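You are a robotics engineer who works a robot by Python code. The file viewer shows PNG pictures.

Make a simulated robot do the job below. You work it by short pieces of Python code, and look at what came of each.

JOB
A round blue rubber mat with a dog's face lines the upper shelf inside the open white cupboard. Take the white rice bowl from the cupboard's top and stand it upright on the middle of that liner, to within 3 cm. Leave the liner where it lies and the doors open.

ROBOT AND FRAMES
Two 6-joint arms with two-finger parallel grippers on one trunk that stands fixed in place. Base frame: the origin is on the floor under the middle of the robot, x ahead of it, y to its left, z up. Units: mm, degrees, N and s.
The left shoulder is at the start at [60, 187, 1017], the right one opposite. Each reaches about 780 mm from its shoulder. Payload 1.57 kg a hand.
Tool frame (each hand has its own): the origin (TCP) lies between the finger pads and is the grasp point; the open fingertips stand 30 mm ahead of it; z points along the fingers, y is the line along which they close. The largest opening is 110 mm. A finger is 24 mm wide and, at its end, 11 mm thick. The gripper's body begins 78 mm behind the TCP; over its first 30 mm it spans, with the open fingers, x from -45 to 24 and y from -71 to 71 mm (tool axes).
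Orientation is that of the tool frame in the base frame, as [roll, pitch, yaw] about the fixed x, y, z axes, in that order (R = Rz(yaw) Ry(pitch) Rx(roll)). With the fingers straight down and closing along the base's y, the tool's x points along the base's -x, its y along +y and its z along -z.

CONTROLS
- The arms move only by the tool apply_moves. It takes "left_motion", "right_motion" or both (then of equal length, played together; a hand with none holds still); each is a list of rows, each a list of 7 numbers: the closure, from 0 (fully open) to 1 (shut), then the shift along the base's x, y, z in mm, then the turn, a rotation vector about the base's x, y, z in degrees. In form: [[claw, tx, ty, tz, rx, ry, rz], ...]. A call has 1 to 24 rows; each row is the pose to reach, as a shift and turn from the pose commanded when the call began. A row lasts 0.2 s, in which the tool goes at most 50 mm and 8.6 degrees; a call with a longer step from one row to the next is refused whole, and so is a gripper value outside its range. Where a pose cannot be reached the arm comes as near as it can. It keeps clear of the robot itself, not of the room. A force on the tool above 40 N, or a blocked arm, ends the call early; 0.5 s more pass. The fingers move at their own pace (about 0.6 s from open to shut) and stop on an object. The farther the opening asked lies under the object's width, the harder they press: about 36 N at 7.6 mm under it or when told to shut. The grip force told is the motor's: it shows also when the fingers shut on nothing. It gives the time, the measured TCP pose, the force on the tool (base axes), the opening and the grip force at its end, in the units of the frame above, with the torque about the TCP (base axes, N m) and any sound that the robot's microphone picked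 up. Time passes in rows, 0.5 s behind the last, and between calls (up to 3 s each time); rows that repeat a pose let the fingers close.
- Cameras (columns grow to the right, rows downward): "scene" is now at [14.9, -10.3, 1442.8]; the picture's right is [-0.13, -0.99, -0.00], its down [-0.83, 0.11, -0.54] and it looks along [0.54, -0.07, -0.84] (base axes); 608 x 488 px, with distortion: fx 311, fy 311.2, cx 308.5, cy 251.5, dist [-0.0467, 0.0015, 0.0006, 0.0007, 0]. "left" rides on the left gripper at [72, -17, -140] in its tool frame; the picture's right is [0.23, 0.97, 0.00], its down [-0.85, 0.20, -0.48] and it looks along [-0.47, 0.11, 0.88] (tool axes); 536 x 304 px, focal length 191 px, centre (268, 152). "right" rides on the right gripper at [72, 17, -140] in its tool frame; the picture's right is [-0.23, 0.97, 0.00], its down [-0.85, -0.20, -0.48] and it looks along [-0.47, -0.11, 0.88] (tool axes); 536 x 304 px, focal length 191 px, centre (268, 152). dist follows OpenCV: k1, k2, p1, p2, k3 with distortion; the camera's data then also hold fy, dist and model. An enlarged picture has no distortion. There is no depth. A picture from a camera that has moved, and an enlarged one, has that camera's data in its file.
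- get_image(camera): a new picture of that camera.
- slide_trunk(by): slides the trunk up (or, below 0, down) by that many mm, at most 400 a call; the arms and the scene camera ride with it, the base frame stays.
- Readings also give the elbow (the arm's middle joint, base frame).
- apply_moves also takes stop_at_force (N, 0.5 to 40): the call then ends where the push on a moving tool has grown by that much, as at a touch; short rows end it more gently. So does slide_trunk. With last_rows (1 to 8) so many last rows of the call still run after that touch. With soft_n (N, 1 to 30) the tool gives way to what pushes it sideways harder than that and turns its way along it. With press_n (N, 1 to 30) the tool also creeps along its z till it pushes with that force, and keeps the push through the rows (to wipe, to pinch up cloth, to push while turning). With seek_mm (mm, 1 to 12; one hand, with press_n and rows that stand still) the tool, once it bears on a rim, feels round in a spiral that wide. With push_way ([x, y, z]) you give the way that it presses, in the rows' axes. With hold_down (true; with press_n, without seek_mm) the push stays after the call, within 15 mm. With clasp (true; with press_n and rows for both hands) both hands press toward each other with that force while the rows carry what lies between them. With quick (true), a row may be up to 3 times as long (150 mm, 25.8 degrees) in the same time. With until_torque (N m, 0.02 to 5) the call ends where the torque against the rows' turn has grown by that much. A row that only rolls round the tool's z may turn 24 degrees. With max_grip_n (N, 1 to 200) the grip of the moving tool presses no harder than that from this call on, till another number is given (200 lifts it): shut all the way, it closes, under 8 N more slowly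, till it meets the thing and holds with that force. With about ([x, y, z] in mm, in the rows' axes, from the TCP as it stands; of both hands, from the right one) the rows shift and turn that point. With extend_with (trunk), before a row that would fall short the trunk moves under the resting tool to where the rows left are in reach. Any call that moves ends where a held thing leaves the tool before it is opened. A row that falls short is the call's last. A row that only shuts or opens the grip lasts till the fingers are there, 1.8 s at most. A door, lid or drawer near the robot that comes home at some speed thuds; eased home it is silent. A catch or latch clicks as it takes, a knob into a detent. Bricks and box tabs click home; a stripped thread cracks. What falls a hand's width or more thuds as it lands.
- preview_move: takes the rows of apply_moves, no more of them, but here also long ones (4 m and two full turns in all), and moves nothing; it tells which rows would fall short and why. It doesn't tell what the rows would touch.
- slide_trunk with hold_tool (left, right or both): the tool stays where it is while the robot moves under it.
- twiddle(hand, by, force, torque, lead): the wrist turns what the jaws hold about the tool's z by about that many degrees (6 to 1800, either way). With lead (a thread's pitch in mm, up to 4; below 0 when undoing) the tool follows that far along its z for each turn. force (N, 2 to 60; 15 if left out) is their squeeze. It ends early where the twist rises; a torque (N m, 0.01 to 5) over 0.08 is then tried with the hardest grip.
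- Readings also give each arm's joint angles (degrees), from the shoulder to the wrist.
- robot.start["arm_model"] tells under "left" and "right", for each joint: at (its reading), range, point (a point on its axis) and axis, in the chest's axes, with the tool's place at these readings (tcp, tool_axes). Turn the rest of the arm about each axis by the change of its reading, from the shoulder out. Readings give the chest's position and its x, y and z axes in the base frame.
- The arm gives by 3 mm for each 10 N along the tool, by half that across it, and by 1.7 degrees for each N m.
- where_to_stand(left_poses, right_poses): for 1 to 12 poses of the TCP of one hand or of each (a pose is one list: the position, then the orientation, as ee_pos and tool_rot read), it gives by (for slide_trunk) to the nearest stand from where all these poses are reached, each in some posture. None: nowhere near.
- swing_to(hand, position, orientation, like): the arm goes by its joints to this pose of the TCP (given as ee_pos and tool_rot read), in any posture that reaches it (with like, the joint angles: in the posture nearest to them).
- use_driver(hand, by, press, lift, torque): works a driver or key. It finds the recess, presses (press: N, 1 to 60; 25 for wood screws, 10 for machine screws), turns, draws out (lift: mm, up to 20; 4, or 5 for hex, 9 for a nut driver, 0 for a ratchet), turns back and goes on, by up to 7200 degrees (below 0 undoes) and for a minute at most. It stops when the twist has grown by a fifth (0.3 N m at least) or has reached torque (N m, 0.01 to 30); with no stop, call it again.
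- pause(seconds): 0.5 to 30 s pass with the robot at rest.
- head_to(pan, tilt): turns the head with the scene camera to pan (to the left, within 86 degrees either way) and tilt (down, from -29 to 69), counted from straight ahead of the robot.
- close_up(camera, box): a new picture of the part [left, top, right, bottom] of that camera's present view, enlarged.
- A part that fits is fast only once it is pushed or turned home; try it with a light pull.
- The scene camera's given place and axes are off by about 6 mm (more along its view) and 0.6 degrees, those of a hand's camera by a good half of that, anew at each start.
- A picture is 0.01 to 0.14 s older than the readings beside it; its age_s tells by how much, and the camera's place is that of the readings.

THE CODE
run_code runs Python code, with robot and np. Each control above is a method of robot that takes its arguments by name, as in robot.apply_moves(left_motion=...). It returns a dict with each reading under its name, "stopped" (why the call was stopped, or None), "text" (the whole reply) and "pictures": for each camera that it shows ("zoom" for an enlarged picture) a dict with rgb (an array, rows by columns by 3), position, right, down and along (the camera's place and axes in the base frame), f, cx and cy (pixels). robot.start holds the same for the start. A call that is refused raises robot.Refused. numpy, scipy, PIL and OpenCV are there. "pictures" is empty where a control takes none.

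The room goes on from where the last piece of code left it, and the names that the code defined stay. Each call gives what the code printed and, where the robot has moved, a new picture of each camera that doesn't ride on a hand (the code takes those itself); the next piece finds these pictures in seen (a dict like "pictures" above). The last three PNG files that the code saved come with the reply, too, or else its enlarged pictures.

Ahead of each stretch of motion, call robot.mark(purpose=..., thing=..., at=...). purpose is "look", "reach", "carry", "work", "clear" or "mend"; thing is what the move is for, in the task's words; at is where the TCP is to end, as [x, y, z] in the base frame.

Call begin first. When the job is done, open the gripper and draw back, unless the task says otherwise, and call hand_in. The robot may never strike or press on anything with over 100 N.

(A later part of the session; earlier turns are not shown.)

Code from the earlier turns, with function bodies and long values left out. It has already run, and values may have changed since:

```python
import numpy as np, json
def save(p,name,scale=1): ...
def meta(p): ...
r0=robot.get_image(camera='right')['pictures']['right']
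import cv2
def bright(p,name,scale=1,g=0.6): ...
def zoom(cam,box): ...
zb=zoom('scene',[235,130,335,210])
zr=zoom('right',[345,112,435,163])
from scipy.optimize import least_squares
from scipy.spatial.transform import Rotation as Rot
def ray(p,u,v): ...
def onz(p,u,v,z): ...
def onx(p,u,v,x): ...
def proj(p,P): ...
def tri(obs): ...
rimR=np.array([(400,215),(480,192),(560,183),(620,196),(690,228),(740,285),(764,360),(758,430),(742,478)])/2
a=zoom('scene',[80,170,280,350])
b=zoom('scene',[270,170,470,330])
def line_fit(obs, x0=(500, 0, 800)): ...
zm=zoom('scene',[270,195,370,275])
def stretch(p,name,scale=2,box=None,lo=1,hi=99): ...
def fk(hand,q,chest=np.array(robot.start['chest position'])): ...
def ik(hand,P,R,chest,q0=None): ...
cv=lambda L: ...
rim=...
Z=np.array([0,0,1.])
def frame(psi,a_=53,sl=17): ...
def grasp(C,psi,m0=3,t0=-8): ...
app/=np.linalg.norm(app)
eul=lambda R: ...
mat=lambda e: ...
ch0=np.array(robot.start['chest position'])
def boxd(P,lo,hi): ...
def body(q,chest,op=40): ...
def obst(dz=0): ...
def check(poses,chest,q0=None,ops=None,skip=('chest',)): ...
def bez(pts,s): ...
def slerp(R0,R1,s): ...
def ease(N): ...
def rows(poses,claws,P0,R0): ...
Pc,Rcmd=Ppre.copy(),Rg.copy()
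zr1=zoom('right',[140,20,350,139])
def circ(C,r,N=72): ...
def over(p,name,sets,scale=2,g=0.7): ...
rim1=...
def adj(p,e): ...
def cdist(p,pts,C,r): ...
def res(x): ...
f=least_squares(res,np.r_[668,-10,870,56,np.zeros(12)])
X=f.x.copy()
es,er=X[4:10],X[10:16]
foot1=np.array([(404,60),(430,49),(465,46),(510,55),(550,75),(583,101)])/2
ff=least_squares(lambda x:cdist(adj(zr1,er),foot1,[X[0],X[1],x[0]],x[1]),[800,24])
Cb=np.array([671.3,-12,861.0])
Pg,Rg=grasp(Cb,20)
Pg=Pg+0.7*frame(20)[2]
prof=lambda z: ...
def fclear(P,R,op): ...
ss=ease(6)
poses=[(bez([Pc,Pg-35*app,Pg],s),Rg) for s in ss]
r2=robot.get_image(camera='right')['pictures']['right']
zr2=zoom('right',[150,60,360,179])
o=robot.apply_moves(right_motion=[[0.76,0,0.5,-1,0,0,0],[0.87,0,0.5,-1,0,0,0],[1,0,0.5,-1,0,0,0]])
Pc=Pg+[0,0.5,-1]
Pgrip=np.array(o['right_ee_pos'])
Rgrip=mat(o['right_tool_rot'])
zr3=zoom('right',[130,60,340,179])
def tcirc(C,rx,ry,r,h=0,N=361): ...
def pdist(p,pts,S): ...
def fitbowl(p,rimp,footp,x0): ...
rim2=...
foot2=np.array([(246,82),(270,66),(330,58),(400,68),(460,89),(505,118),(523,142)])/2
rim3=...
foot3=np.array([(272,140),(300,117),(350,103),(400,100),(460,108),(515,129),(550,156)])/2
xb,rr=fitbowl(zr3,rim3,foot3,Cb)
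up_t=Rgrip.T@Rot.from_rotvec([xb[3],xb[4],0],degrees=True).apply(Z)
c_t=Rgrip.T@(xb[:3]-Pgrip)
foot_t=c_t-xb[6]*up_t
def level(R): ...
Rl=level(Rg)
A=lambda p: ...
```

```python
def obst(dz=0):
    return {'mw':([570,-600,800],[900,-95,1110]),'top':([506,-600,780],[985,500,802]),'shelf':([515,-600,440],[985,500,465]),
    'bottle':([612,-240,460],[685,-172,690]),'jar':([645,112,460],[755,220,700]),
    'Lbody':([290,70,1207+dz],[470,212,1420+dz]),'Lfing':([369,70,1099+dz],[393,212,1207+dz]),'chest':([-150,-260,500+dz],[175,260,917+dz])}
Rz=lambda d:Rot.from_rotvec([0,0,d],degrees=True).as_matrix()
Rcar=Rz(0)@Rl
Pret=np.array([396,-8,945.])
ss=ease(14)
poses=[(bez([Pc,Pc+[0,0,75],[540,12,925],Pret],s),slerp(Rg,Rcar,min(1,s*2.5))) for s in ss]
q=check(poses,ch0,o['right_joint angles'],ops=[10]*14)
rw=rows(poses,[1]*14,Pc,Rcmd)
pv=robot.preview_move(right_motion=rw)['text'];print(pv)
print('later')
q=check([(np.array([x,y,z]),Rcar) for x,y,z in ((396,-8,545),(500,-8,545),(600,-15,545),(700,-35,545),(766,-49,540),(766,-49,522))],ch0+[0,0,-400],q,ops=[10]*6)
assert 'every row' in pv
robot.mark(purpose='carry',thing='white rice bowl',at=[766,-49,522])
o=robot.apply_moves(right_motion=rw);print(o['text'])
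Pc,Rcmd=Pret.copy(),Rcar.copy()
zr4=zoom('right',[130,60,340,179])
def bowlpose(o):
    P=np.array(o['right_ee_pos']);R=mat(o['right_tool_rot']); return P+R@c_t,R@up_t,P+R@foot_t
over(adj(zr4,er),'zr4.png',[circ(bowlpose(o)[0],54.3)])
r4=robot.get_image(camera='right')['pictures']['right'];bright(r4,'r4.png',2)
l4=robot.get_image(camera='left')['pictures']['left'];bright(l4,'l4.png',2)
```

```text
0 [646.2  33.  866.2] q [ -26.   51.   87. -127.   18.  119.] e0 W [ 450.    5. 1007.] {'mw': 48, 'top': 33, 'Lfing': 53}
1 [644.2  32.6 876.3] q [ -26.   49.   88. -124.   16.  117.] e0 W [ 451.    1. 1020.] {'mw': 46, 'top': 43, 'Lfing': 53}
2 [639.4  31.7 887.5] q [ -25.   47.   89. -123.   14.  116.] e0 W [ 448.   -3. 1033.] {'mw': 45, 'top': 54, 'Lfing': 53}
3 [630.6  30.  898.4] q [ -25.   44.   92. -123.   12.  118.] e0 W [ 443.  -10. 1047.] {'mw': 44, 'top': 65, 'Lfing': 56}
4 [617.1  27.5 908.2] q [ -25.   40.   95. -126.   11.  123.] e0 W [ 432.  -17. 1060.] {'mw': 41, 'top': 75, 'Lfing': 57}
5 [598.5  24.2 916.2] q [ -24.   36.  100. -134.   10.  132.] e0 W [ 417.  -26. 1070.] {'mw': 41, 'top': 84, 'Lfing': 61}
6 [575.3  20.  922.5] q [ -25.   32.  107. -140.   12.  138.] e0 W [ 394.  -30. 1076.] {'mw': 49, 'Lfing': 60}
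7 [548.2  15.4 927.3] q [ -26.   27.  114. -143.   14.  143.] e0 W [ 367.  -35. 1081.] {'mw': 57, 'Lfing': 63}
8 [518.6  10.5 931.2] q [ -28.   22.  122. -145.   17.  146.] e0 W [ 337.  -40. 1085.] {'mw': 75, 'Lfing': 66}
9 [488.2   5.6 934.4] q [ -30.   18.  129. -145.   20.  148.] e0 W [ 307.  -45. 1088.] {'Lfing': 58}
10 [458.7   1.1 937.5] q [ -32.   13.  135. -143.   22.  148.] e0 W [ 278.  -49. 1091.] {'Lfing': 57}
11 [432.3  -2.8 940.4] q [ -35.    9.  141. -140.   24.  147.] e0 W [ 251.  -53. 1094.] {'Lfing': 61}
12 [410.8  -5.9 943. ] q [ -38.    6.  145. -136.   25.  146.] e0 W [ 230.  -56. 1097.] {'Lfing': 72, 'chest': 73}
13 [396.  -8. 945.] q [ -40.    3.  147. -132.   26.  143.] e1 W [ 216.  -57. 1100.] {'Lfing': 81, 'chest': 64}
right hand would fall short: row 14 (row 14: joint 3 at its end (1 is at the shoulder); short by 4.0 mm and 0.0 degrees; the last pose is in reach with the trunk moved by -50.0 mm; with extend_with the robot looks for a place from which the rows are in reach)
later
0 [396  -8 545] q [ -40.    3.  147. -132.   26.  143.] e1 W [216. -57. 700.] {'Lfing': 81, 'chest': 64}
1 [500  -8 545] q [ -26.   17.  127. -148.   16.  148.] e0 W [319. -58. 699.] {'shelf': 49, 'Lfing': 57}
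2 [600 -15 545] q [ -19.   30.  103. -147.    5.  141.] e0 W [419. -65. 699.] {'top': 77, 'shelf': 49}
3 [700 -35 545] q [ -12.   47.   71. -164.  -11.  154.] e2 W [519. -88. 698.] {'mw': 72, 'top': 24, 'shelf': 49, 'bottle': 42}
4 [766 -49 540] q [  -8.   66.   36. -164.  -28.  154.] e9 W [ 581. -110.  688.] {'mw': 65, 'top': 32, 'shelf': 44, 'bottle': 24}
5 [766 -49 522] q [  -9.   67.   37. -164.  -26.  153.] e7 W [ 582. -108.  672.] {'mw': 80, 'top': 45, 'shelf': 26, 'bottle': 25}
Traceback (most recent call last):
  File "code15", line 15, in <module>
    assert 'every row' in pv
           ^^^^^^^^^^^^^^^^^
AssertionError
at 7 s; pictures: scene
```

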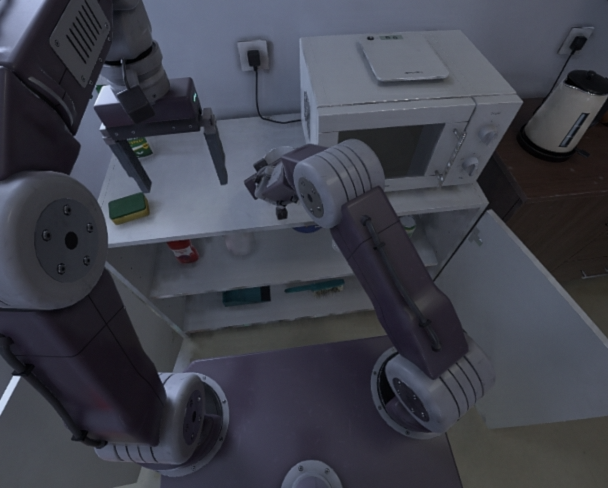

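```python
def bowlclear(P,R,dz=0):
    S=np.r_[circ(P+R@c_t,56.5,24),circ(P+R@foot_t,27,12)]
    return {k:int(boxd(S,*v).min()) for k,v in obst(dz).items() if boxd(S,*v).min()<70}
Rcar=Rz(-15)@Rl
Pret=np.array([405,-8,945.])
ss=ease(14)
sm=lambda u:(lambda v:3*v*v-2*v**3)(np.clip(u,0,1))
poses=[(bez([Pc,Pc+[0,0,75],[540,18,925],Pret],s),Rz(-15*s)@slerp(Rg,Rl,min(1,s*2.5))) for s in ss]
q=check(poses,ch0,o['right_joint angles'],ops=[10]*14)
print([bowlclear(*p) for p in poses])
rw=rows(poses,[1]*14,Pc,Rcmd)
pv=robot.preview_move(right_motion=rw)['text'];print(pv)
print('later')
q=check([(np.array([x,y,z]),Rz(w)@Rl) for x,y,z,w in ((405,-8,545,-15),(500,-8,545,-15),(550,-10,545,-15),(600,-15,545,-15),(650,-25,545,-14),(700,-35,545,-10),(740,-45,545,-6),(766,-49,540,-3),(766,-49,522,-3))],ch0+[0,0,-400],q,ops=[10]*9)
assert 'every row' in pv
robot.mark(purpose='carry',thing='white rice bowl',at=[766,-49,522])
o=robot.apply_moves(right_motion=rw);print(o['text'])
Pc,Rcmd=Pret.copy(),Rcar.copy()
zr4=zoom('right',[130,60,340,179])
def bowlpose(o):
    P=np.array(o['right_ee_pos']);R=mat(o['right_tool_rot']); return P+R@c_t,R@up_t,P+R@foot_t
print(bowlpose(o))
over(adj(zr4,er),'zr4.png',[circ(bowlpose(o)[0],54.3)])
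r4=robot.get_image(camera='right')['pictures']['right'];bright(r4,'r4.png',2)
l4=robot.get_image(camera='left')['pictures']['left'];bright(l4,'l4.png',2)
```

```text
0 [646.2  33.  866.2] q [ -26.   51.   87. -125.   19.  118.] e0 W [ 450.    7. 1007.] {'mw': 49, 'top': 33, 'Lfing': 51}
1 [644.2  32.8 876.3] q [ -26.   49.   87. -120.   17.  114.] e0 W [ 450.    6. 1020.] {'mw': 49, 'top': 43, 'Lfing': 50}
2 [639.5  32.1 887.5] q [ -26.   47.   88. -115.   16.  111.] e0 W [ 447.    5. 1033.] {'mw': 50, 'top': 54, 'Lbody': 88, 'Lfing': 46}
3 [630.7  30.8 898.4] q [ -26.   44.   90. -110.   15.  109.] e0 W [ 441.    2. 1047.] {'mw': 48, 'top': 65, 'Lbody': 85, 'Lfing': 45}
4 [617.4  28.7 908.2] q [ -27.   41.   94. -108.   15.  109.] e0 W [ 430.   -1. 1060.] {'mw': 47, 'top': 75, 'Lbody': 84, 'Lfing': 42}
5 [599.1  25.9 916.2] q [ -27.   37.   99. -109.   15.  113.] e0 W [ 414.   -5. 1070.] {'mw': 52, 'top': 84, 'Lbody': 82, 'Lfing': 40}
6 [576.4  22.3 922.5] q [ -29.   33.  104. -110.   17.  117.] e0 W [ 390.   -4. 1076.] {'mw': 58, 'Lbody': 78, 'Lfing': 35}
7 [550.1  18.  927.3] q [ -31.   29.  111. -111.   20.  121.] e0 W [ 363.   -4. 1081.] {'mw': 66, 'Lbody': 76, 'Lfing': 33}
8 [521.5  13.2 931.2] q [ -34.   25.  117. -112.   23.  125.] e0 W [ 334.   -4. 1085.] {'mw': 84, 'Lbody': 74, 'Lfing': 38}
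9 [492.3   8.1 934.4] q [ -37.   21.  124. -111.   27.  127.] e0 W [ 305.   -5. 1088.] {'Lbody': 76, 'Lfing': 46}
10 [464.2   3.1 937.5] q [ -40.   17.  129. -109.   30.  129.] e0 W [ 276.   -6. 1091.] {'Lbody': 82, 'Lfing': 52}
11 [439.2  -1.5 940.4] q [ -43.   13.  134. -106.   32.  130.] e0 W [ 251.   -7. 1094.] {'Lfing': 50}
12 [418.9  -5.4 943. ] q [ -46.   11.  137. -103.   34.  130.] e0 W [ 231.   -9. 1097.] {'Lfing': 53, 'chest': 76}
13 [405.  -8. 945.] q [ -49.    9.  139. -100.   36.  130.] e0 W [ 217.  -10. 1099.] {'Lfing': 59, 'chest': 66}
[{'mw': 24, 'top': 14}, {'mw': 23, 'top': 23}, {'mw': 22, 'top': 32}, {'mw': 20, 'top': 40}, {'mw': 18, 'top': 48}, {'mw': 14, 'top': 54}, {'mw': 10, 'top': 60}, {'mw': 7, 'top': 65}, {'mw': 8, 'top': 68}, {'mw': 25}, {'mw': 45}, {'mw': 67}, {}, {}]
every row is in reach
later
0 [405  -8 545] q [ -49.    9.  139. -100.   36.  130.] e0 W [217. -10. 699.] {'Lfing': 59, 'chest': 66}
1 [500  -8 545] q [ -35.   19.  122. -104.   27.  121.] e0 W [312. -10. 699.] {'shelf': 49, 'Lbody': 76, 'Lfing': 45}
2 [550 -10 545] q [-30.  26. 111. -99.  23. 112.] e0 W [362. -12. 699.] {'shelf': 49, 'Lbody': 78, 'Lfing': 39}
3 [600 -15 545] q [-26.  32.  99. -88.  19.  97.] e0 W [412. -17. 699.] {'top': 80, 'shelf': 49, 'Lbody': 83, 'Lfing': 46}
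4 [650 -25 545] q [-21.  40.  86. -69.  16.  74.] e0 W [462. -30. 699.] {'top': 50, 'shelf': 49, 'bottle': 84, 'jar': 76, 'Lfing': 76}
5 [700 -35 545] q [-17.  48.  70. -35.  15.  33.] e0 W [513. -53. 699.] {'mw': 81, 'top': 27, 'shelf': 49, 'bottle': 61, 'jar': 81}
6 [740 -45 545] q [-13.  57.  51.  -7.  22.   0.] e0 W [555. -76. 699.] {'mw': 60, 'top': 20, 'shelf': 49, 'bottle': 43}
7 [766 -49 540] q [-11.  69.  28.   3.  33. -11.] e0 W [582. -90. 694.] {'mw': 61, 'top': 34, 'shelf': 44, 'bottle': 34}
8 [766 -49 522] q [-11.  69.  32.   3.  29. -12.] e0 W [582. -90. 676.] {'mw': 77, 'top': 46, 'shelf': 26, 'bottle': 34}
t: 10.7
left_ee_pos: [381.7, 142.8, 1127.7]
left_tool_rot: [-179.9, 0.0, -180.0]
left_ft_force: [0.6, 0.4, 0.7]
left_wrist_torque: [0.01, 0.03, 0.03]
left_grip_width: 110.0
left_finger_force: 0.1
left_joint angles: [-8.0, 10.1, 0.0, 69.3, 0.0, 100.7, 8.0]
left_elbow: [144.8, 180.3, 1292.5]
right_ee_pos: [403.2, -10.1, 945.9]
right_tool_rot: [-170.4, 50.0, -167.2]
right_ft_force: [-0.3, 0.0, -1.9]
right_wrist_torque: [0.11, 0.03, -0.03]
right_grip_width: 9.4
right_finger_force: 35.5
right_joint angles: [-48.6, 8.0, 0.0, 140.1, -100.1, 35.9, 129.8]
right_elbow: [109.8, -133.6, 1295.7]
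right joints allow a turn about the tool's z of: [40.0, -300.0]
trunk travel left (down, up): [-545.0, 445.0]
chest position: [0.2, -0.4, 1016.6]
chest axes: [[1.0, 0.0, -0.0007], [0.0, 1.0, -0.0003], [0.0007, 0.0003, 1.0]]
head pan, tilt: [-7.8, 57.2]
(array([416.1, -62.4, 943.4]), array([0., 0., 1.]), array([416.1, -62.4, 885.7]))
at 11 s; pictures: scene, zr4.png, r4.png, l4.png
```

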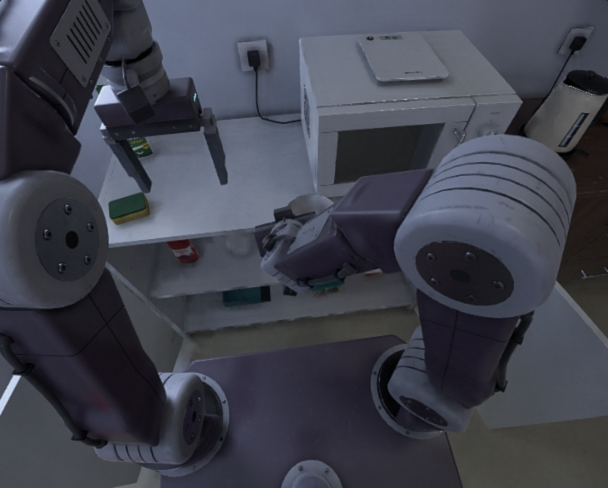

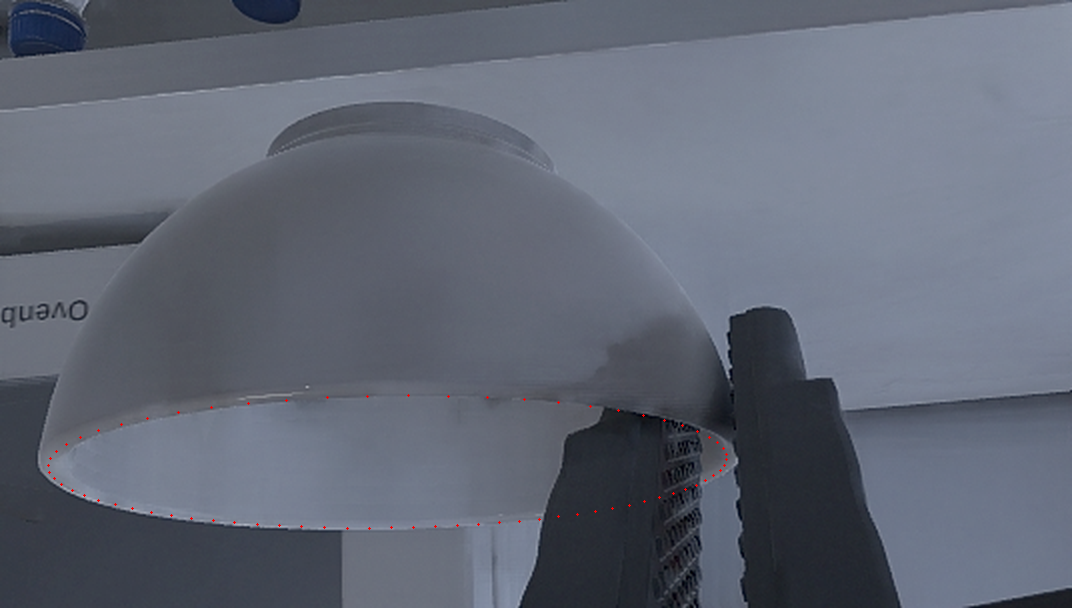

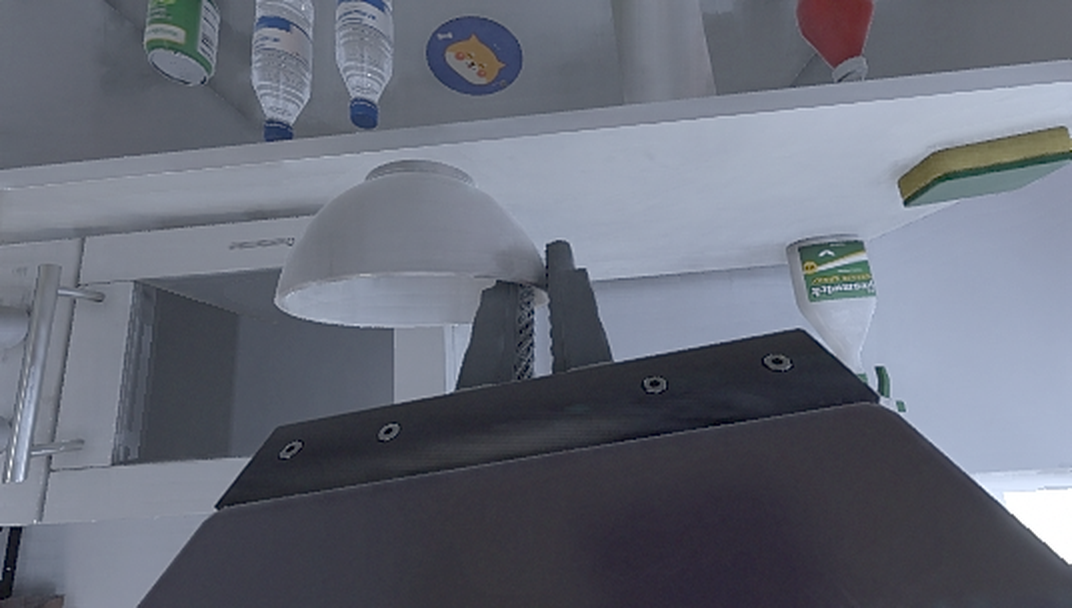

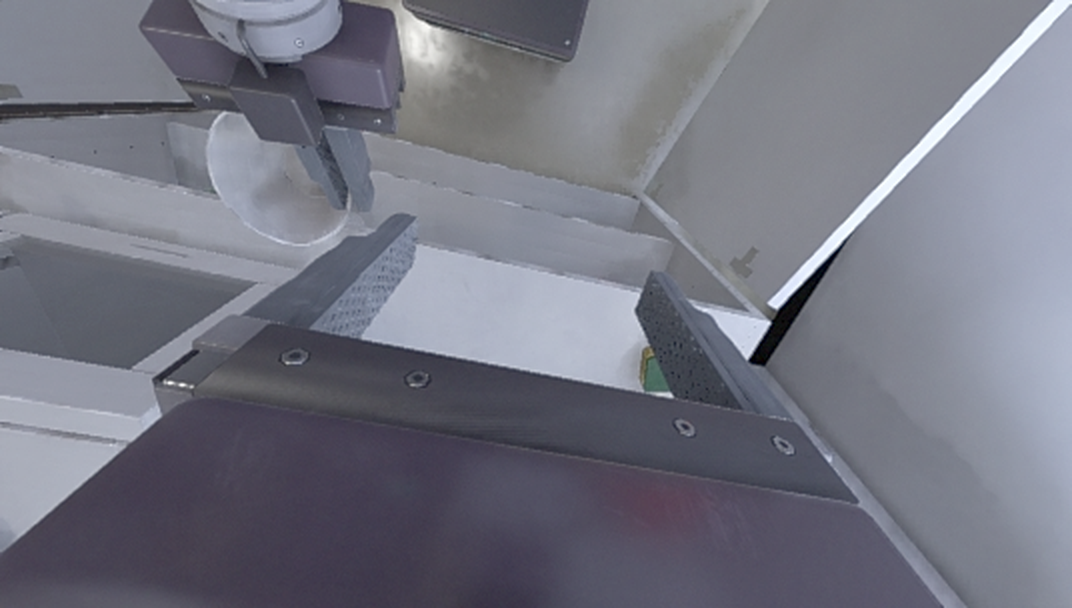

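```python
zm4=zoom('right',[190,2,285,56]);bright(zm4,'zm4.png',2)
robot.mark(purpose='carry',thing='white rice bowl',at=[766,-49,522])
o=robot.slide_trunk(by=-400);print(o['text']);print(bowlpose(o))
r5=robot.get_image(camera='right')['pictures']['right'];bright(r5,'r5.png',2)
l5=robot.get_image(camera='left')['pictures']['left'];bright(l5,'l5.png',2)
```

```text
t: 16.0
left_ee_pos: [380.3, 142.6, 729.0]
left_tool_rot: [-179.9, 0.0, -180.0]
left_ft_force: [0.8, -0.5, 0.5]
left_wrist_torque: [0.01, 0.03, 0.05]
left_grip_width: 110.0
left_finger_force: 0.1
left_joint angles: [-8.0, 10.1, 0.0, 69.3, 0.0, 100.6, 8.0]
left_elbow: [146.6, 175.2, 892.3]
right_ee_pos: [403.2, -8.2, 547.0]
right_tool_rot: [-170.4, 50.1, -167.0]
right_ft_force: [-0.1, 0.3, -2.1]
right_wrist_torque: [0.08, 0.01, 0.03]
right_grip_width: 9.4
right_finger_force: 35.3
right_joint angles: [-48.7, 7.9, 0.0, 139.9, -99.8, 36.0, 129.4]
right_elbow: [106.9, -133.9, 894.1]
trunk travel left (down, up): [-145.0, 845.0]
chest position: [-0.6, 2.2, 617.8]
chest axes: [[1.0, 0.0, -0.0007], [0.0, 1.0, -0.0003], [0.0007, 0.0003, 1.0]]
head pan, tilt: [-7.8, 57.2]
(array([416.3, -60.4, 544.5]), array([-0., -0.,  1.]), array([416.4, -60.4, 486.8]))
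at 16 s; pictures: scene, zm4.png, r5.png, l5.png
```

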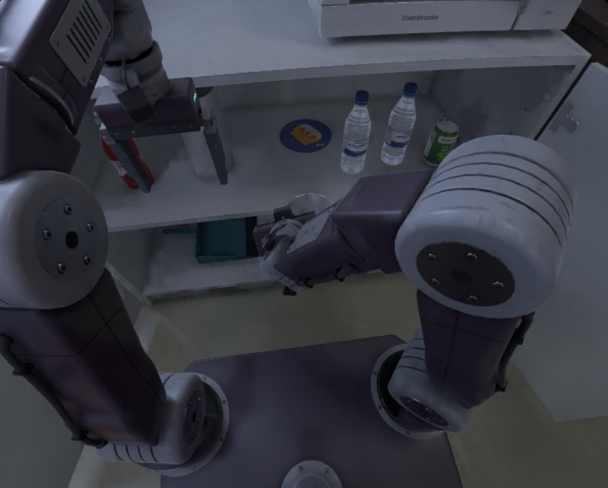

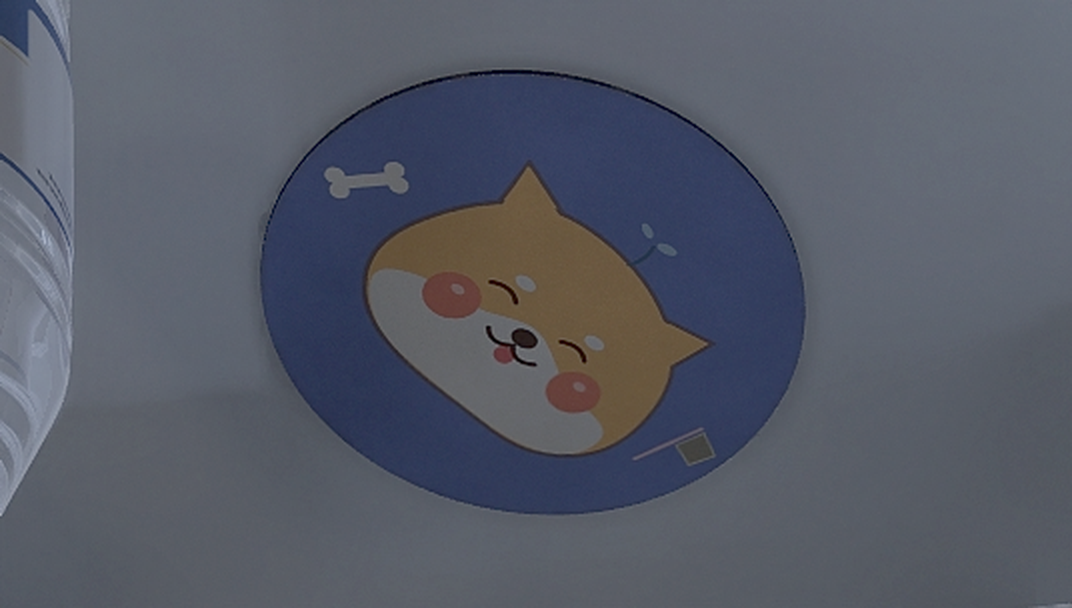

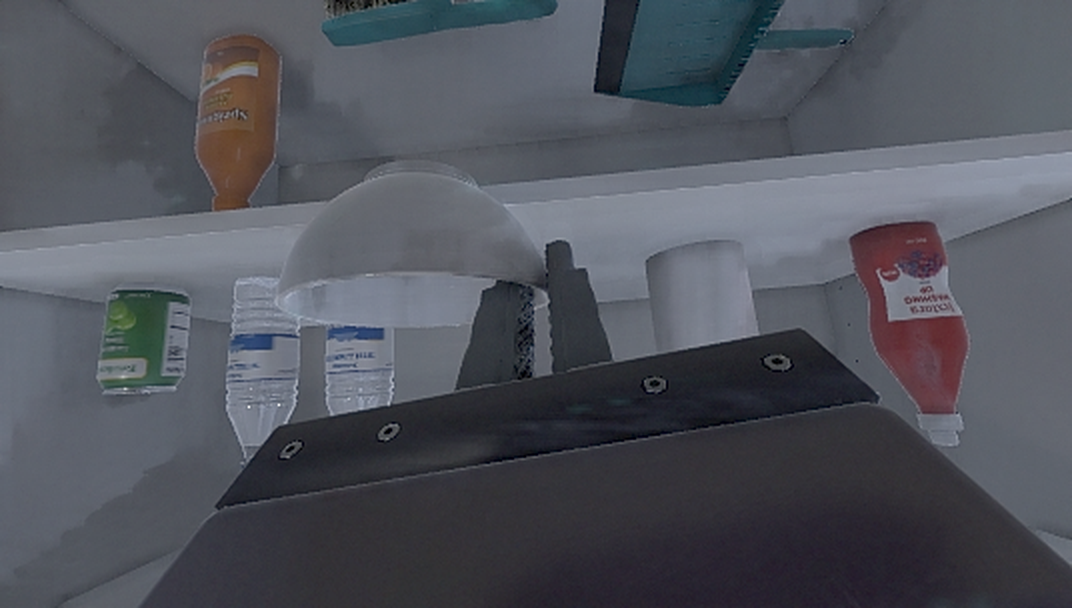

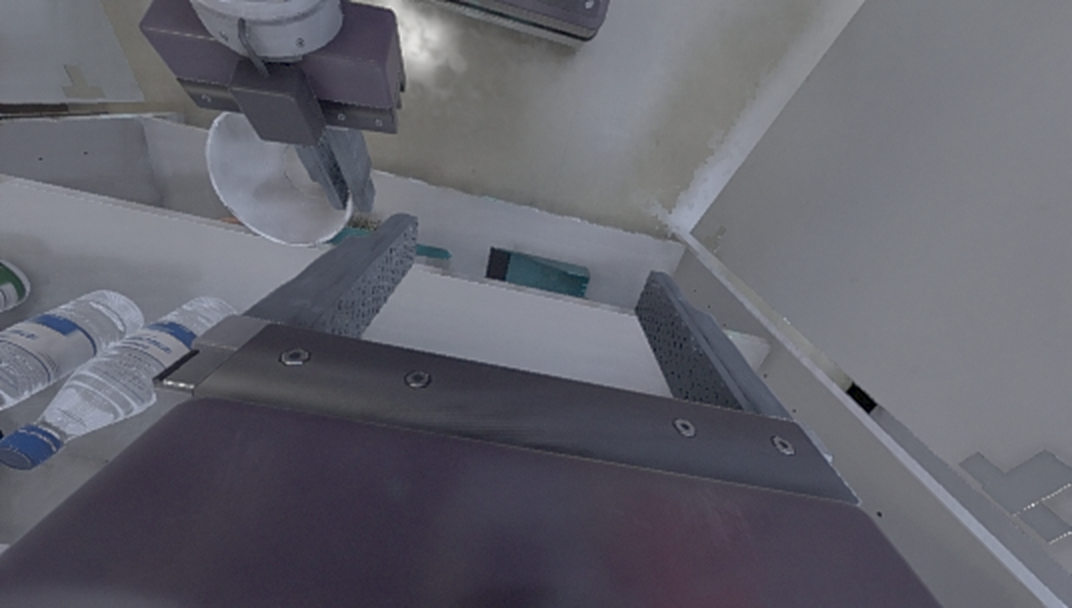

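```python
s5=seen['scene']
zm5=zoom('scene',[270,85,390,181]);bright(zm5,'zm5.png',2)
zs5=zoom('scene',[170,40,430,248]);bright(zs5,'zs5.png',2)
zr5=zoom('right',[230,60,400,156]);stretch(zr5,'zr5.png',2)
def matedge(p,ymin=None):
    A_=np.asarray(p['rgb']).astype(float); A_=cv2.GaussianBlur(A_,(0,0),0.8)
    M=((A_[...,2]/(A_[...,0]+1))>1.75).astype('uint8')
    cs,_=cv2.findContours(M,cv2.RETR_EXTERNAL,cv2.CHAIN_APPROX_NONE); c_=max(cs,key=cv2.contourArea)[:,0,:].astype(float)+.5
    return c_[::len(c_)//24]
m4=matedge(zm4);m5=matedge(zm5);print(m4*2,m5*2)
```

```text
[[487.  73.]
 [429.  85.]
 [371. 107.]
 [313. 151.]
 [275. 209.]
 [261. 267.]
 [269. 325.]
 [295. 383.]
 [345. 439.]
 [403. 477.]
 [461. 501.]
 [519. 511.]
 [577. 513.]
 [635. 503.]
 [693. 481.]
 [751. 437.]
 [789. 379.]
 [803. 321.]
 [797. 263.]
 [773. 205.]
 [723. 149.]
 [665. 109.]
 [607.  87.]
 [551.  75.]
 [493.  73.]] [[343. 353.]
 [293. 359.]
 [243. 373.]
 [193. 395.]
 [143. 433.]
 [111. 483.]
 [105. 533.]
 [121. 583.]
 [165. 629.]
 [215. 659.]
 [265. 675.]
 [315. 685.]
 [365. 685.]
 [415. 683.]
 [465. 673.]
 [515. 655.]
 [565. 623.]
 [607. 575.]
 [621. 525.]
 [613. 475.]
 [577. 425.]
 [527. 389.]
 [477. 369.]
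 [427. 357.]
 [377. 353.]]
at 16 s; pictures: zm5.png, zs5.png, zr5.png
```

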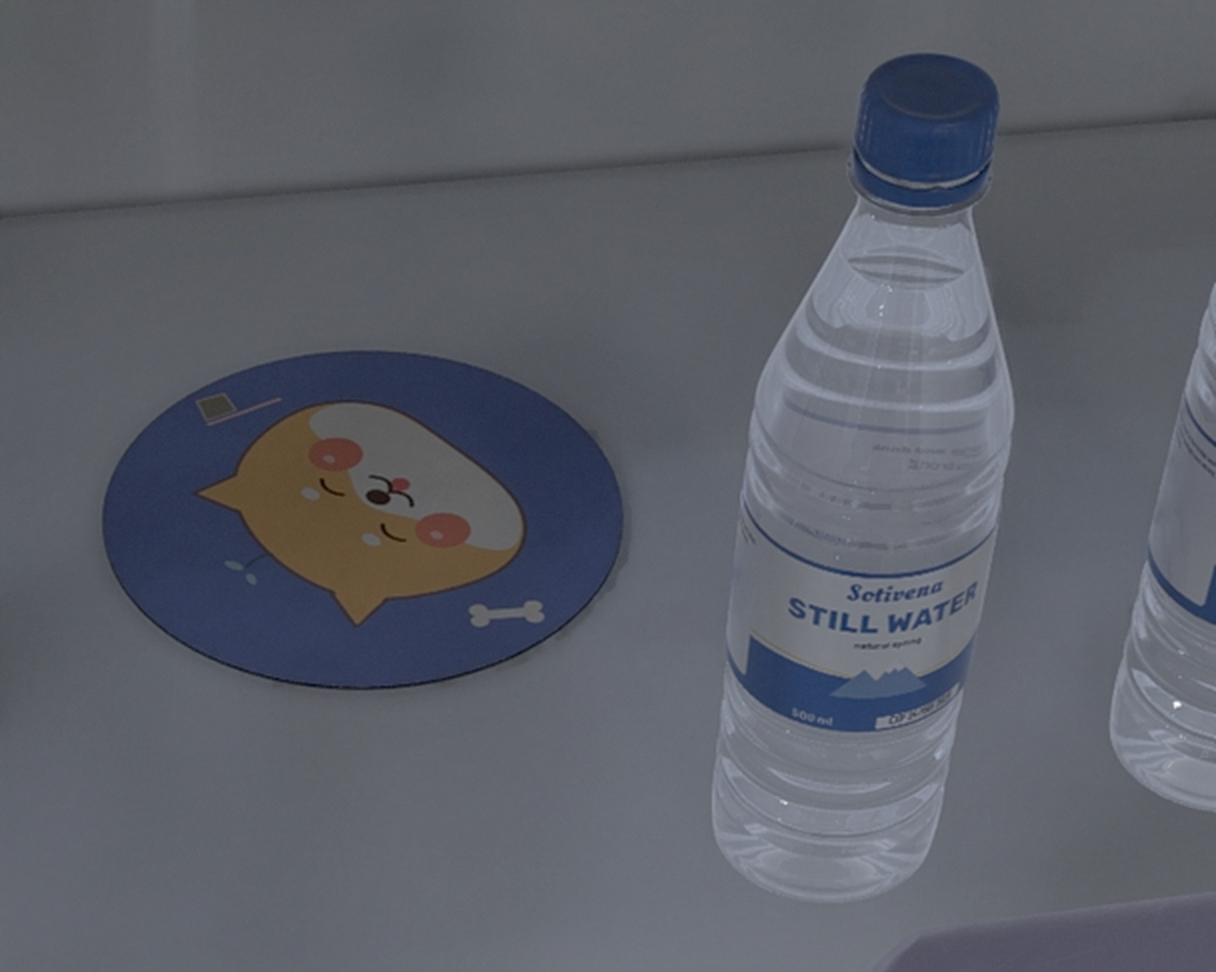

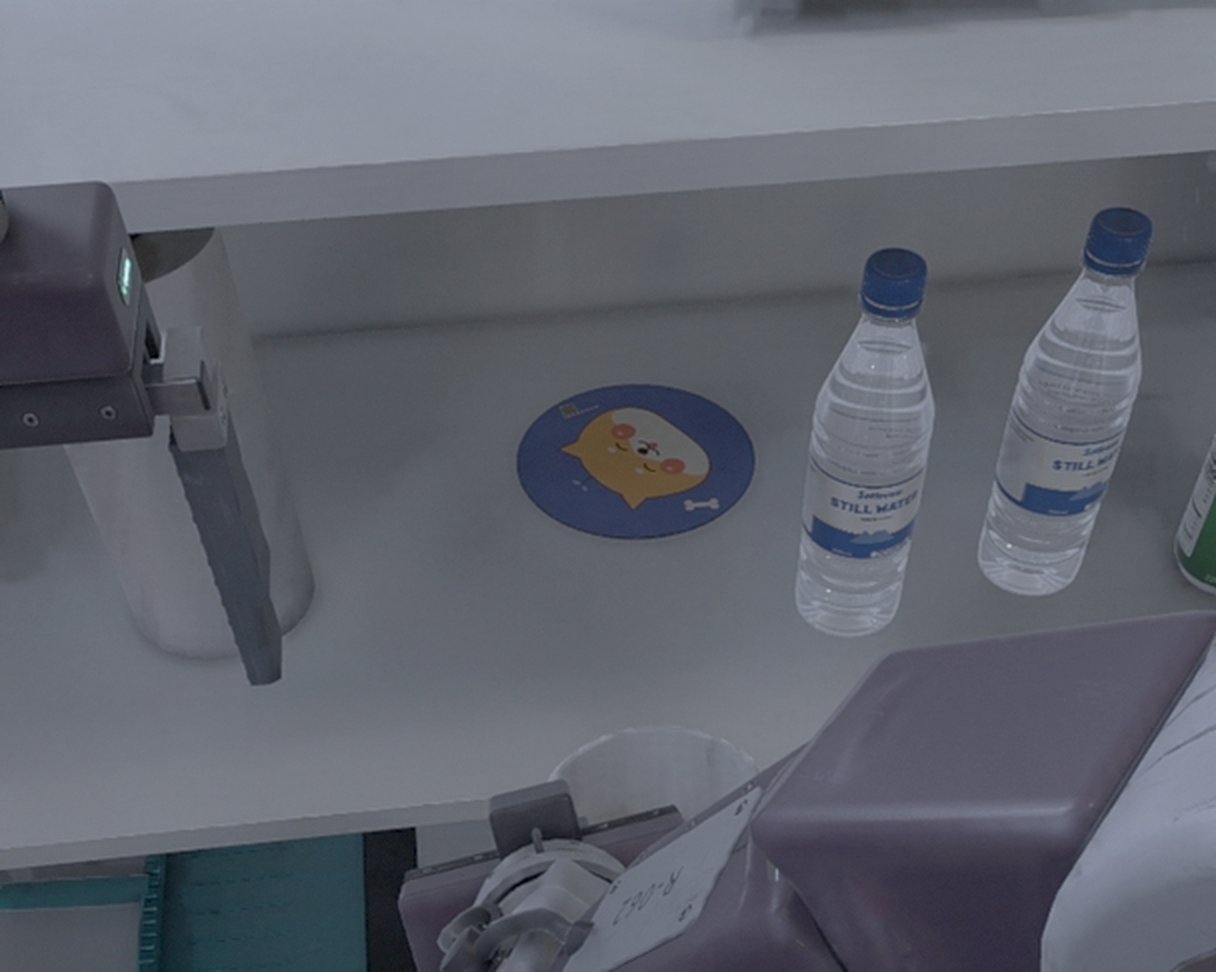

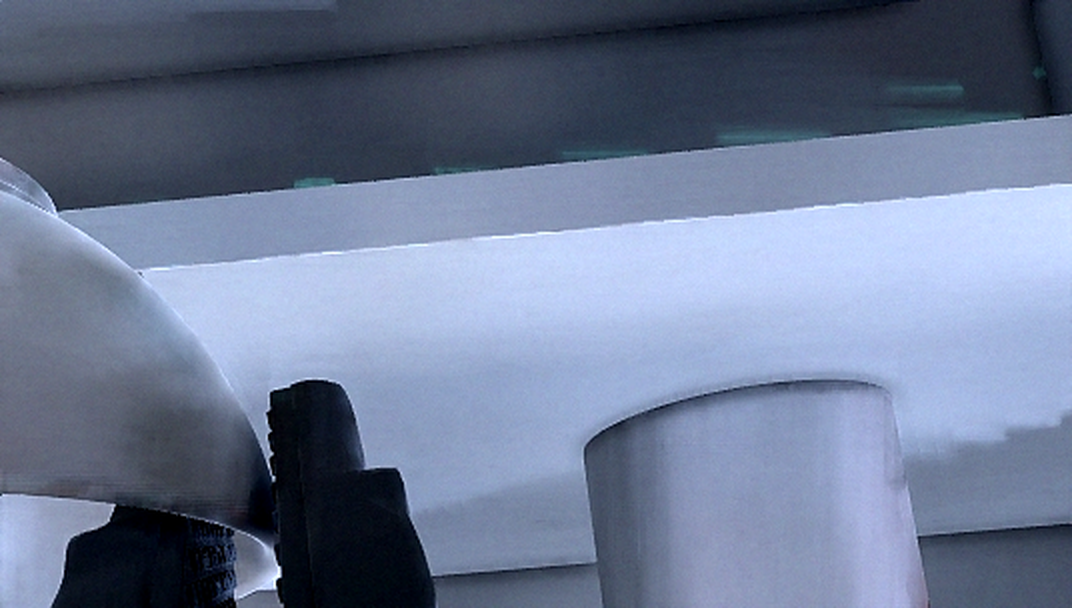

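```python
m0=np.array([(266,396),(300,424),(350,448),(400,460),(450,462),(500,458),(550,442),(600,416),(640,381),(659,355)])/2
def ldist(p,pts,x,sk,z):
    r=[]
    for u,v in np.array(pts)/2:
        o_,d=ray(p,u,v); n_=np.cross(d,[sk,1,0]); n_/=np.linalg.norm(n_); r.append((np.array([x,0,z])-o_)@n_)
    return np.array(r)
def res(x):
    es,er=x[4:10],x[10:16]; M=x[16:19]; Rm_=x[19]; xs,xt,zt,sk=x[20:24]
    S=lambda p:adj(p,es); H=lambda p:adj(p,er)
    return np.r_[cdist(S(zb),rim,x[:3],x[3])/2,cdist(H(zr),rimR,x[:3],x[3])/3,cdist(H(zr1),rim1,x[:3],x[3])/2,cdist(H(zr2),rim2,x[:3]+[0,0,.8],x[3]-2)/3,
      cdist(H(zm4),m4,M,Rm_)/2,cdist(S(zm5),m5,M,Rm_)/2,cdist(S(zm),m0,M,Rm_)/2,
      ldist(S(b),[(0,683),(895,578)],xs,sk,M[2]-2),ldist(S(a),[(460,682),(1215,591)],xs,sk,M[2]-2),ldist(S(zs5),[(0,850),(488,800)],xs,sk,M[2]-2),ldist(H(zr5),[(145,270),(500,238),(1070,184)],xs,sk,M[2]-2),
      ldist(S(b),[(0,342),(895,246)],xt,sk,zt),ldist(S(zs5),[(115,180),(1215,100)],xt,sk,zt),ldist(H(zr4),[(0,110),(400,70),(1060,3)],xt,sk,zt),
      es/[3.5,3.5,6,.35,.35,.35],er/[2,2,3.5,.2,.2,.2]]
F=least_squares(res,np.r_[X,790,-95,462,75,520,508,800,0]);print(np.round(F.x,2).tolist(),F.fun[-28:],np.abs(F.fun).max())
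es2,er2=F.x[4:10],F.x[10:16]; M=F.x[16:19]
S=lambda p:adj(p,es2)
print('underside',onx(S(zs5),600/2,196/2,F.x[21]))
print('cap',tri([(S(zm5),930/2,85/2),(adj(r4,er2),364/2,117/2)]))
print('bottle base',onz(S(zm5),713/2,815/2,M[2]+12),onz(S(zm5),940/2,815/2,M[2]+12))
print('roll',onz(S(zs5),314/2,588/2,M[2]))
print('back',onz(S(zm5),400/2,182/2,M[2]-2))
```

```text
[678.54, -9.45, 857.88, 57.65, -4.51, -0.67, -15.62, -0.57, -0.43, -0.15, 1.32, 1.08, 1.93, -0.13, 0.04, 0.25, 801.89, -95.53, 451.39, 79.44, 522.92, 509.58, 801.53, -0.0] [-1.   0.2  0.1 -0.5  0.5  0.9  0.  -0.2  0.2 -0.1 -0.  -0.3  0.   0.1
  0.1  0.2 -1.3 -0.2 -2.6 -1.6 -1.2 -0.4  0.7  0.5  0.6 -0.6  0.2  1.3] 2.603794640864284
underside [509.6 -50.6 784.3]
cap (array([ 630.3, -199.4,  675.9]), [np.float64(2.2), np.float64(2.2)])
bottle base [ 643.8 -173.9  463.4] [ 635.4 -236.3  463.4]
roll [704.6 118.2 451.4]
back [ 974.7 -129.8  449.4]
at 16 s; pictures: none, as the robot has not moved
```

```python
def obst(dz=0):
    return {'top':([508,-600,783],[985,500,802]),'shelf':([520,-600,430],[985,500,453]),
    'bottle':([603,-240,450],[673,-170,680]),'jar':([645,115,450],[760,225,700]),
    'Lbody':([290,70,1207+dz],[470,212,1420+dz]),'Lfing':([369,70,1099+dz],[393,212,1207+dz]),'chest':([-150,-260,500+dz],[175,260,917+dz])}
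Ry=lambda d:Rot.from_rotvec([0,d,0],degrees=True).as_matrix()
ch=np.array(o['chest position']); Pc=Pret+[0,0,-400]
Rp=Rz(-4)@Ry(-2)@Rl
Pplace=np.array([797,-95,451.5])-Rp@foot_t; Pab=Pplace+[0,0,16]; print(Pplace)
ss=ease(15)
poses=[(bez([Pc,[540,-8,528],[680,-12,528],Pab],s),slerp(Rcar,Rp,sm((s-.45)/.55))) for s in ss]
q=check(poses+[(Pplace,Rp)],ch,o['right_joint angles'],ops=[10]*16)
print([bowlclear(*p,dz=-400) for p in poses])
rw=rows(poses,[1]*15,Pc,Rcmd)
print(robot.preview_move(right_motion=rw+rows([(Pplace-[0,0,8],Rp)],[1],Pc,Rcmd))['text'])
```

```text
[772.2 -46.  510.7]
0 [417.8  -8.  543.4] q [ -46.   10.  138. -103.   34.  130.] e0 W [230. -10. 697.] {'Lfing': 54, 'chest': 75}
1 [436.8  -8.1 541.3] q [ -43.   13.  135. -106.   33.  130.] e0 W [249. -10. 695.] {'shelf': 83, 'Lfing': 51}
2 [460.9  -8.3 538.9] q [ -39.   16.  131. -108.   30.  129.] e0 W [273. -10. 693.] {'shelf': 67, 'Lbody': 85, 'Lfing': 53}
3 [489.1  -8.7 536.5] q [ -36.   20.  125. -109.   28.  127.] e0 W [301. -10. 690.] {'shelf': 54, 'Lbody': 80, 'Lfing': 53}
4 [520.5  -9.6 534.2] q [ -32.   24.  119. -108.   25.  123.] e0 W [333. -11. 688.] {'shelf': 51, 'Lbody': 78, 'Lfing': 46}
5 [553.8 -10.9 532.2] q [ -29.   28.  111. -105.   23.  118.] e0 W [366. -13. 686.] {'shelf': 49, 'Lbody': 81, 'Lfing': 41}
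6 [587.7 -13.  530.6] q [-26.  33. 103. -99.  20. 109.] e0 W [400. -15. 685.] {'shelf': 47, 'Lbody': 85, 'Lfing': 44}
7 [621.3 -15.7 529.4] q [-24.  37.  94. -91.  17.  98.] e0 W [433. -20. 683.] {'top': 82, 'shelf': 46, 'jar': 87, 'Lfing': 57}
8 [653.3 -19.3 528.5] q [-21.  42.  86. -80.  14.  83.] e0 W [464. -30. 681.] {'top': 64, 'shelf': 45, 'bottle': 81, 'jar': 74, 'Lfing': 76}
9 [682.9 -23.6 527.9] q [-18.  47.  77. -62.  11.  61.] e0 W [493. -42. 679.] {'top': 52, 'shelf': 45, 'bottle': 72, 'jar': 73}
10 [709.1 -28.5 527.5] q [-16.  51.  68. -35.  11.  32.] e0 W [519. -54. 677.] {'top': 43, 'shelf': 44, 'bottle': 60, 'jar': 79}
11 [731.5 -33.6 527.2] q [-14.  56.  58. -15.  14.   9.] e0 W [542. -65. 676.] {'top': 41, 'shelf': 44, 'bottle': 52, 'jar': 86}
12 [749.7 -38.6 527. ] q [-12.  61.  48.  -5.  18.  -2.] e0 W [560. -74. 675.] {'top': 41, 'shelf': 44, 'bottle': 45}
13 [763.3 -42.9 526.8] q [-12.  66.  38.  -1.  23.  -7.] e0 W [574. -80. 674.] {'top': 46, 'shelf': 44, 'bottle': 40}
14 [772.2 -46.  526.7] q [-11.  71.  28.   0.  29.  -9.] e0 W [583. -83. 674.] {'top': 53, 'shelf': 44, 'bottle': 37}
15 [772.2 -46.  510.7] q [-11.  72.  30.   0.  26.  -9.] e0 W [583. -83. 658.] {'top': 64, 'shelf': 28, 'bottle': 37}
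[{'shelf': 69}, {'shelf': 51}, {'shelf': 32}, {'shelf': 23}, {'shelf': 21}, {'shelf': 19, 'bottle': 57}, {'shelf': 17, 'bottle': 48}, {'shelf': 16, 'bottle': 45}, {'shelf': 15, 'bottle': 42}, {'shelf': 15, 'bottle': 43}, {'shelf': 14, 'bottle': 50}, {'shelf': 14, 'bottle': 62}, {'shelf': 14}, {'shelf': 14}, {'shelf': 14}]
every row is in reach
at 16 s; pictures: scene
```

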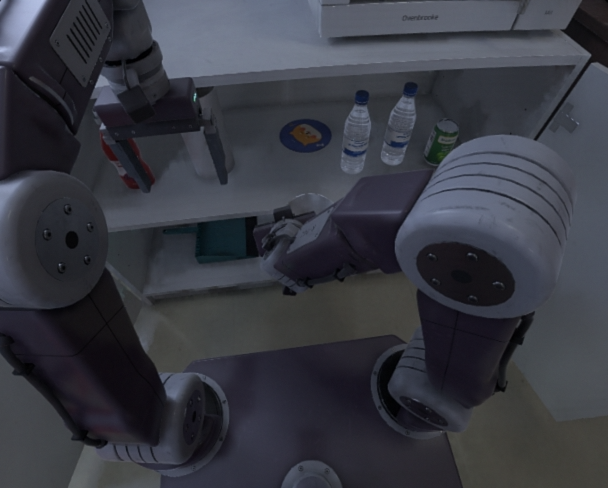

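```python
Pab=Pplace+[0,0,19]
ss=ease(16)
poses=[(bez([Pc,[540,-8,533],[680,-12,533],Pab],s),slerp(Rcar,Rp,sm((s-.55)/.45))) for s in ss]
rw=rows(poses,[1]*16,Pc,Rcmd)
assert 'every row' in robot.preview_move(right_motion=rw)['text']
robot.mark(purpose='carry',thing='white rice bowl',at=Pplace.tolist())
o=robot.apply_moves(right_motion=rw);print(o['text']);print(bowlpose(o))
Pc,Rcmd=Pab.copy(),Rp.copy()
zr6=zoom('right',[110,30,350,166])
over(adj(zr6,er2),'zr6.png',[circ(M,79.4)],g=0.55)
zs6=zoom('scene',[230,60,400,196]);bright(zs6,'zs6.png',2)
l6=robot.get_image(camera='left')['pictures']['left'];bright(l6,'l6.png',2)
```

```text
t: 19.9
left_ee_pos: [381.8, 141.1, 728.5]
left_tool_rot: [-179.9, 0.0, -180.0]
left_ft_force: [-0.7, -0.1, -0.8]
left_wrist_torque: [0.02, -0.01, -0.01]
left_grip_width: 110.0
left_finger_force: 0.0
left_joint angles: [-8.0, 9.9, 0.0, 69.6, 0.0, 100.5, 8.0]
left_elbow: [142.5, 174.7, 887.4]
right_ee_pos: [770.8, -47.2, 530.7]
right_tool_rot: [-169.1, 51.7, -155.3]
right_ft_force: [0.5, -0.7, -1.5]
right_wrist_torque: [0.1, 0.03, -0.02]
right_grip_width: 9.3
right_finger_force: 34.6
right_joint angles: [-11.1, 67.8, 0.0, 33.0, -0.2, 26.5, -8.2]
right_elbow: [330.2, -132.9, 692.8]
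right joints allow a turn about the tool's z of: [180.0, -160.0]
trunk travel left (down, up): [-145.0, 845.0]
chest position: [1.0, 0.4, 617.7]
chest axes: [[1.0, 0.0, -0.0021], [0.0, 1.0, -0.0002], [0.0021, 0.0002, 1.0]]
head pan, tilt: [-7.8, 57.1]
(array([793.5, -96.1, 528.9]), array([-0.,  0.,  1.]), array([795.3, -96.2, 471.4]))
at 20 s; pictures: scene, zr6.png, zs6.png, l6.png
```

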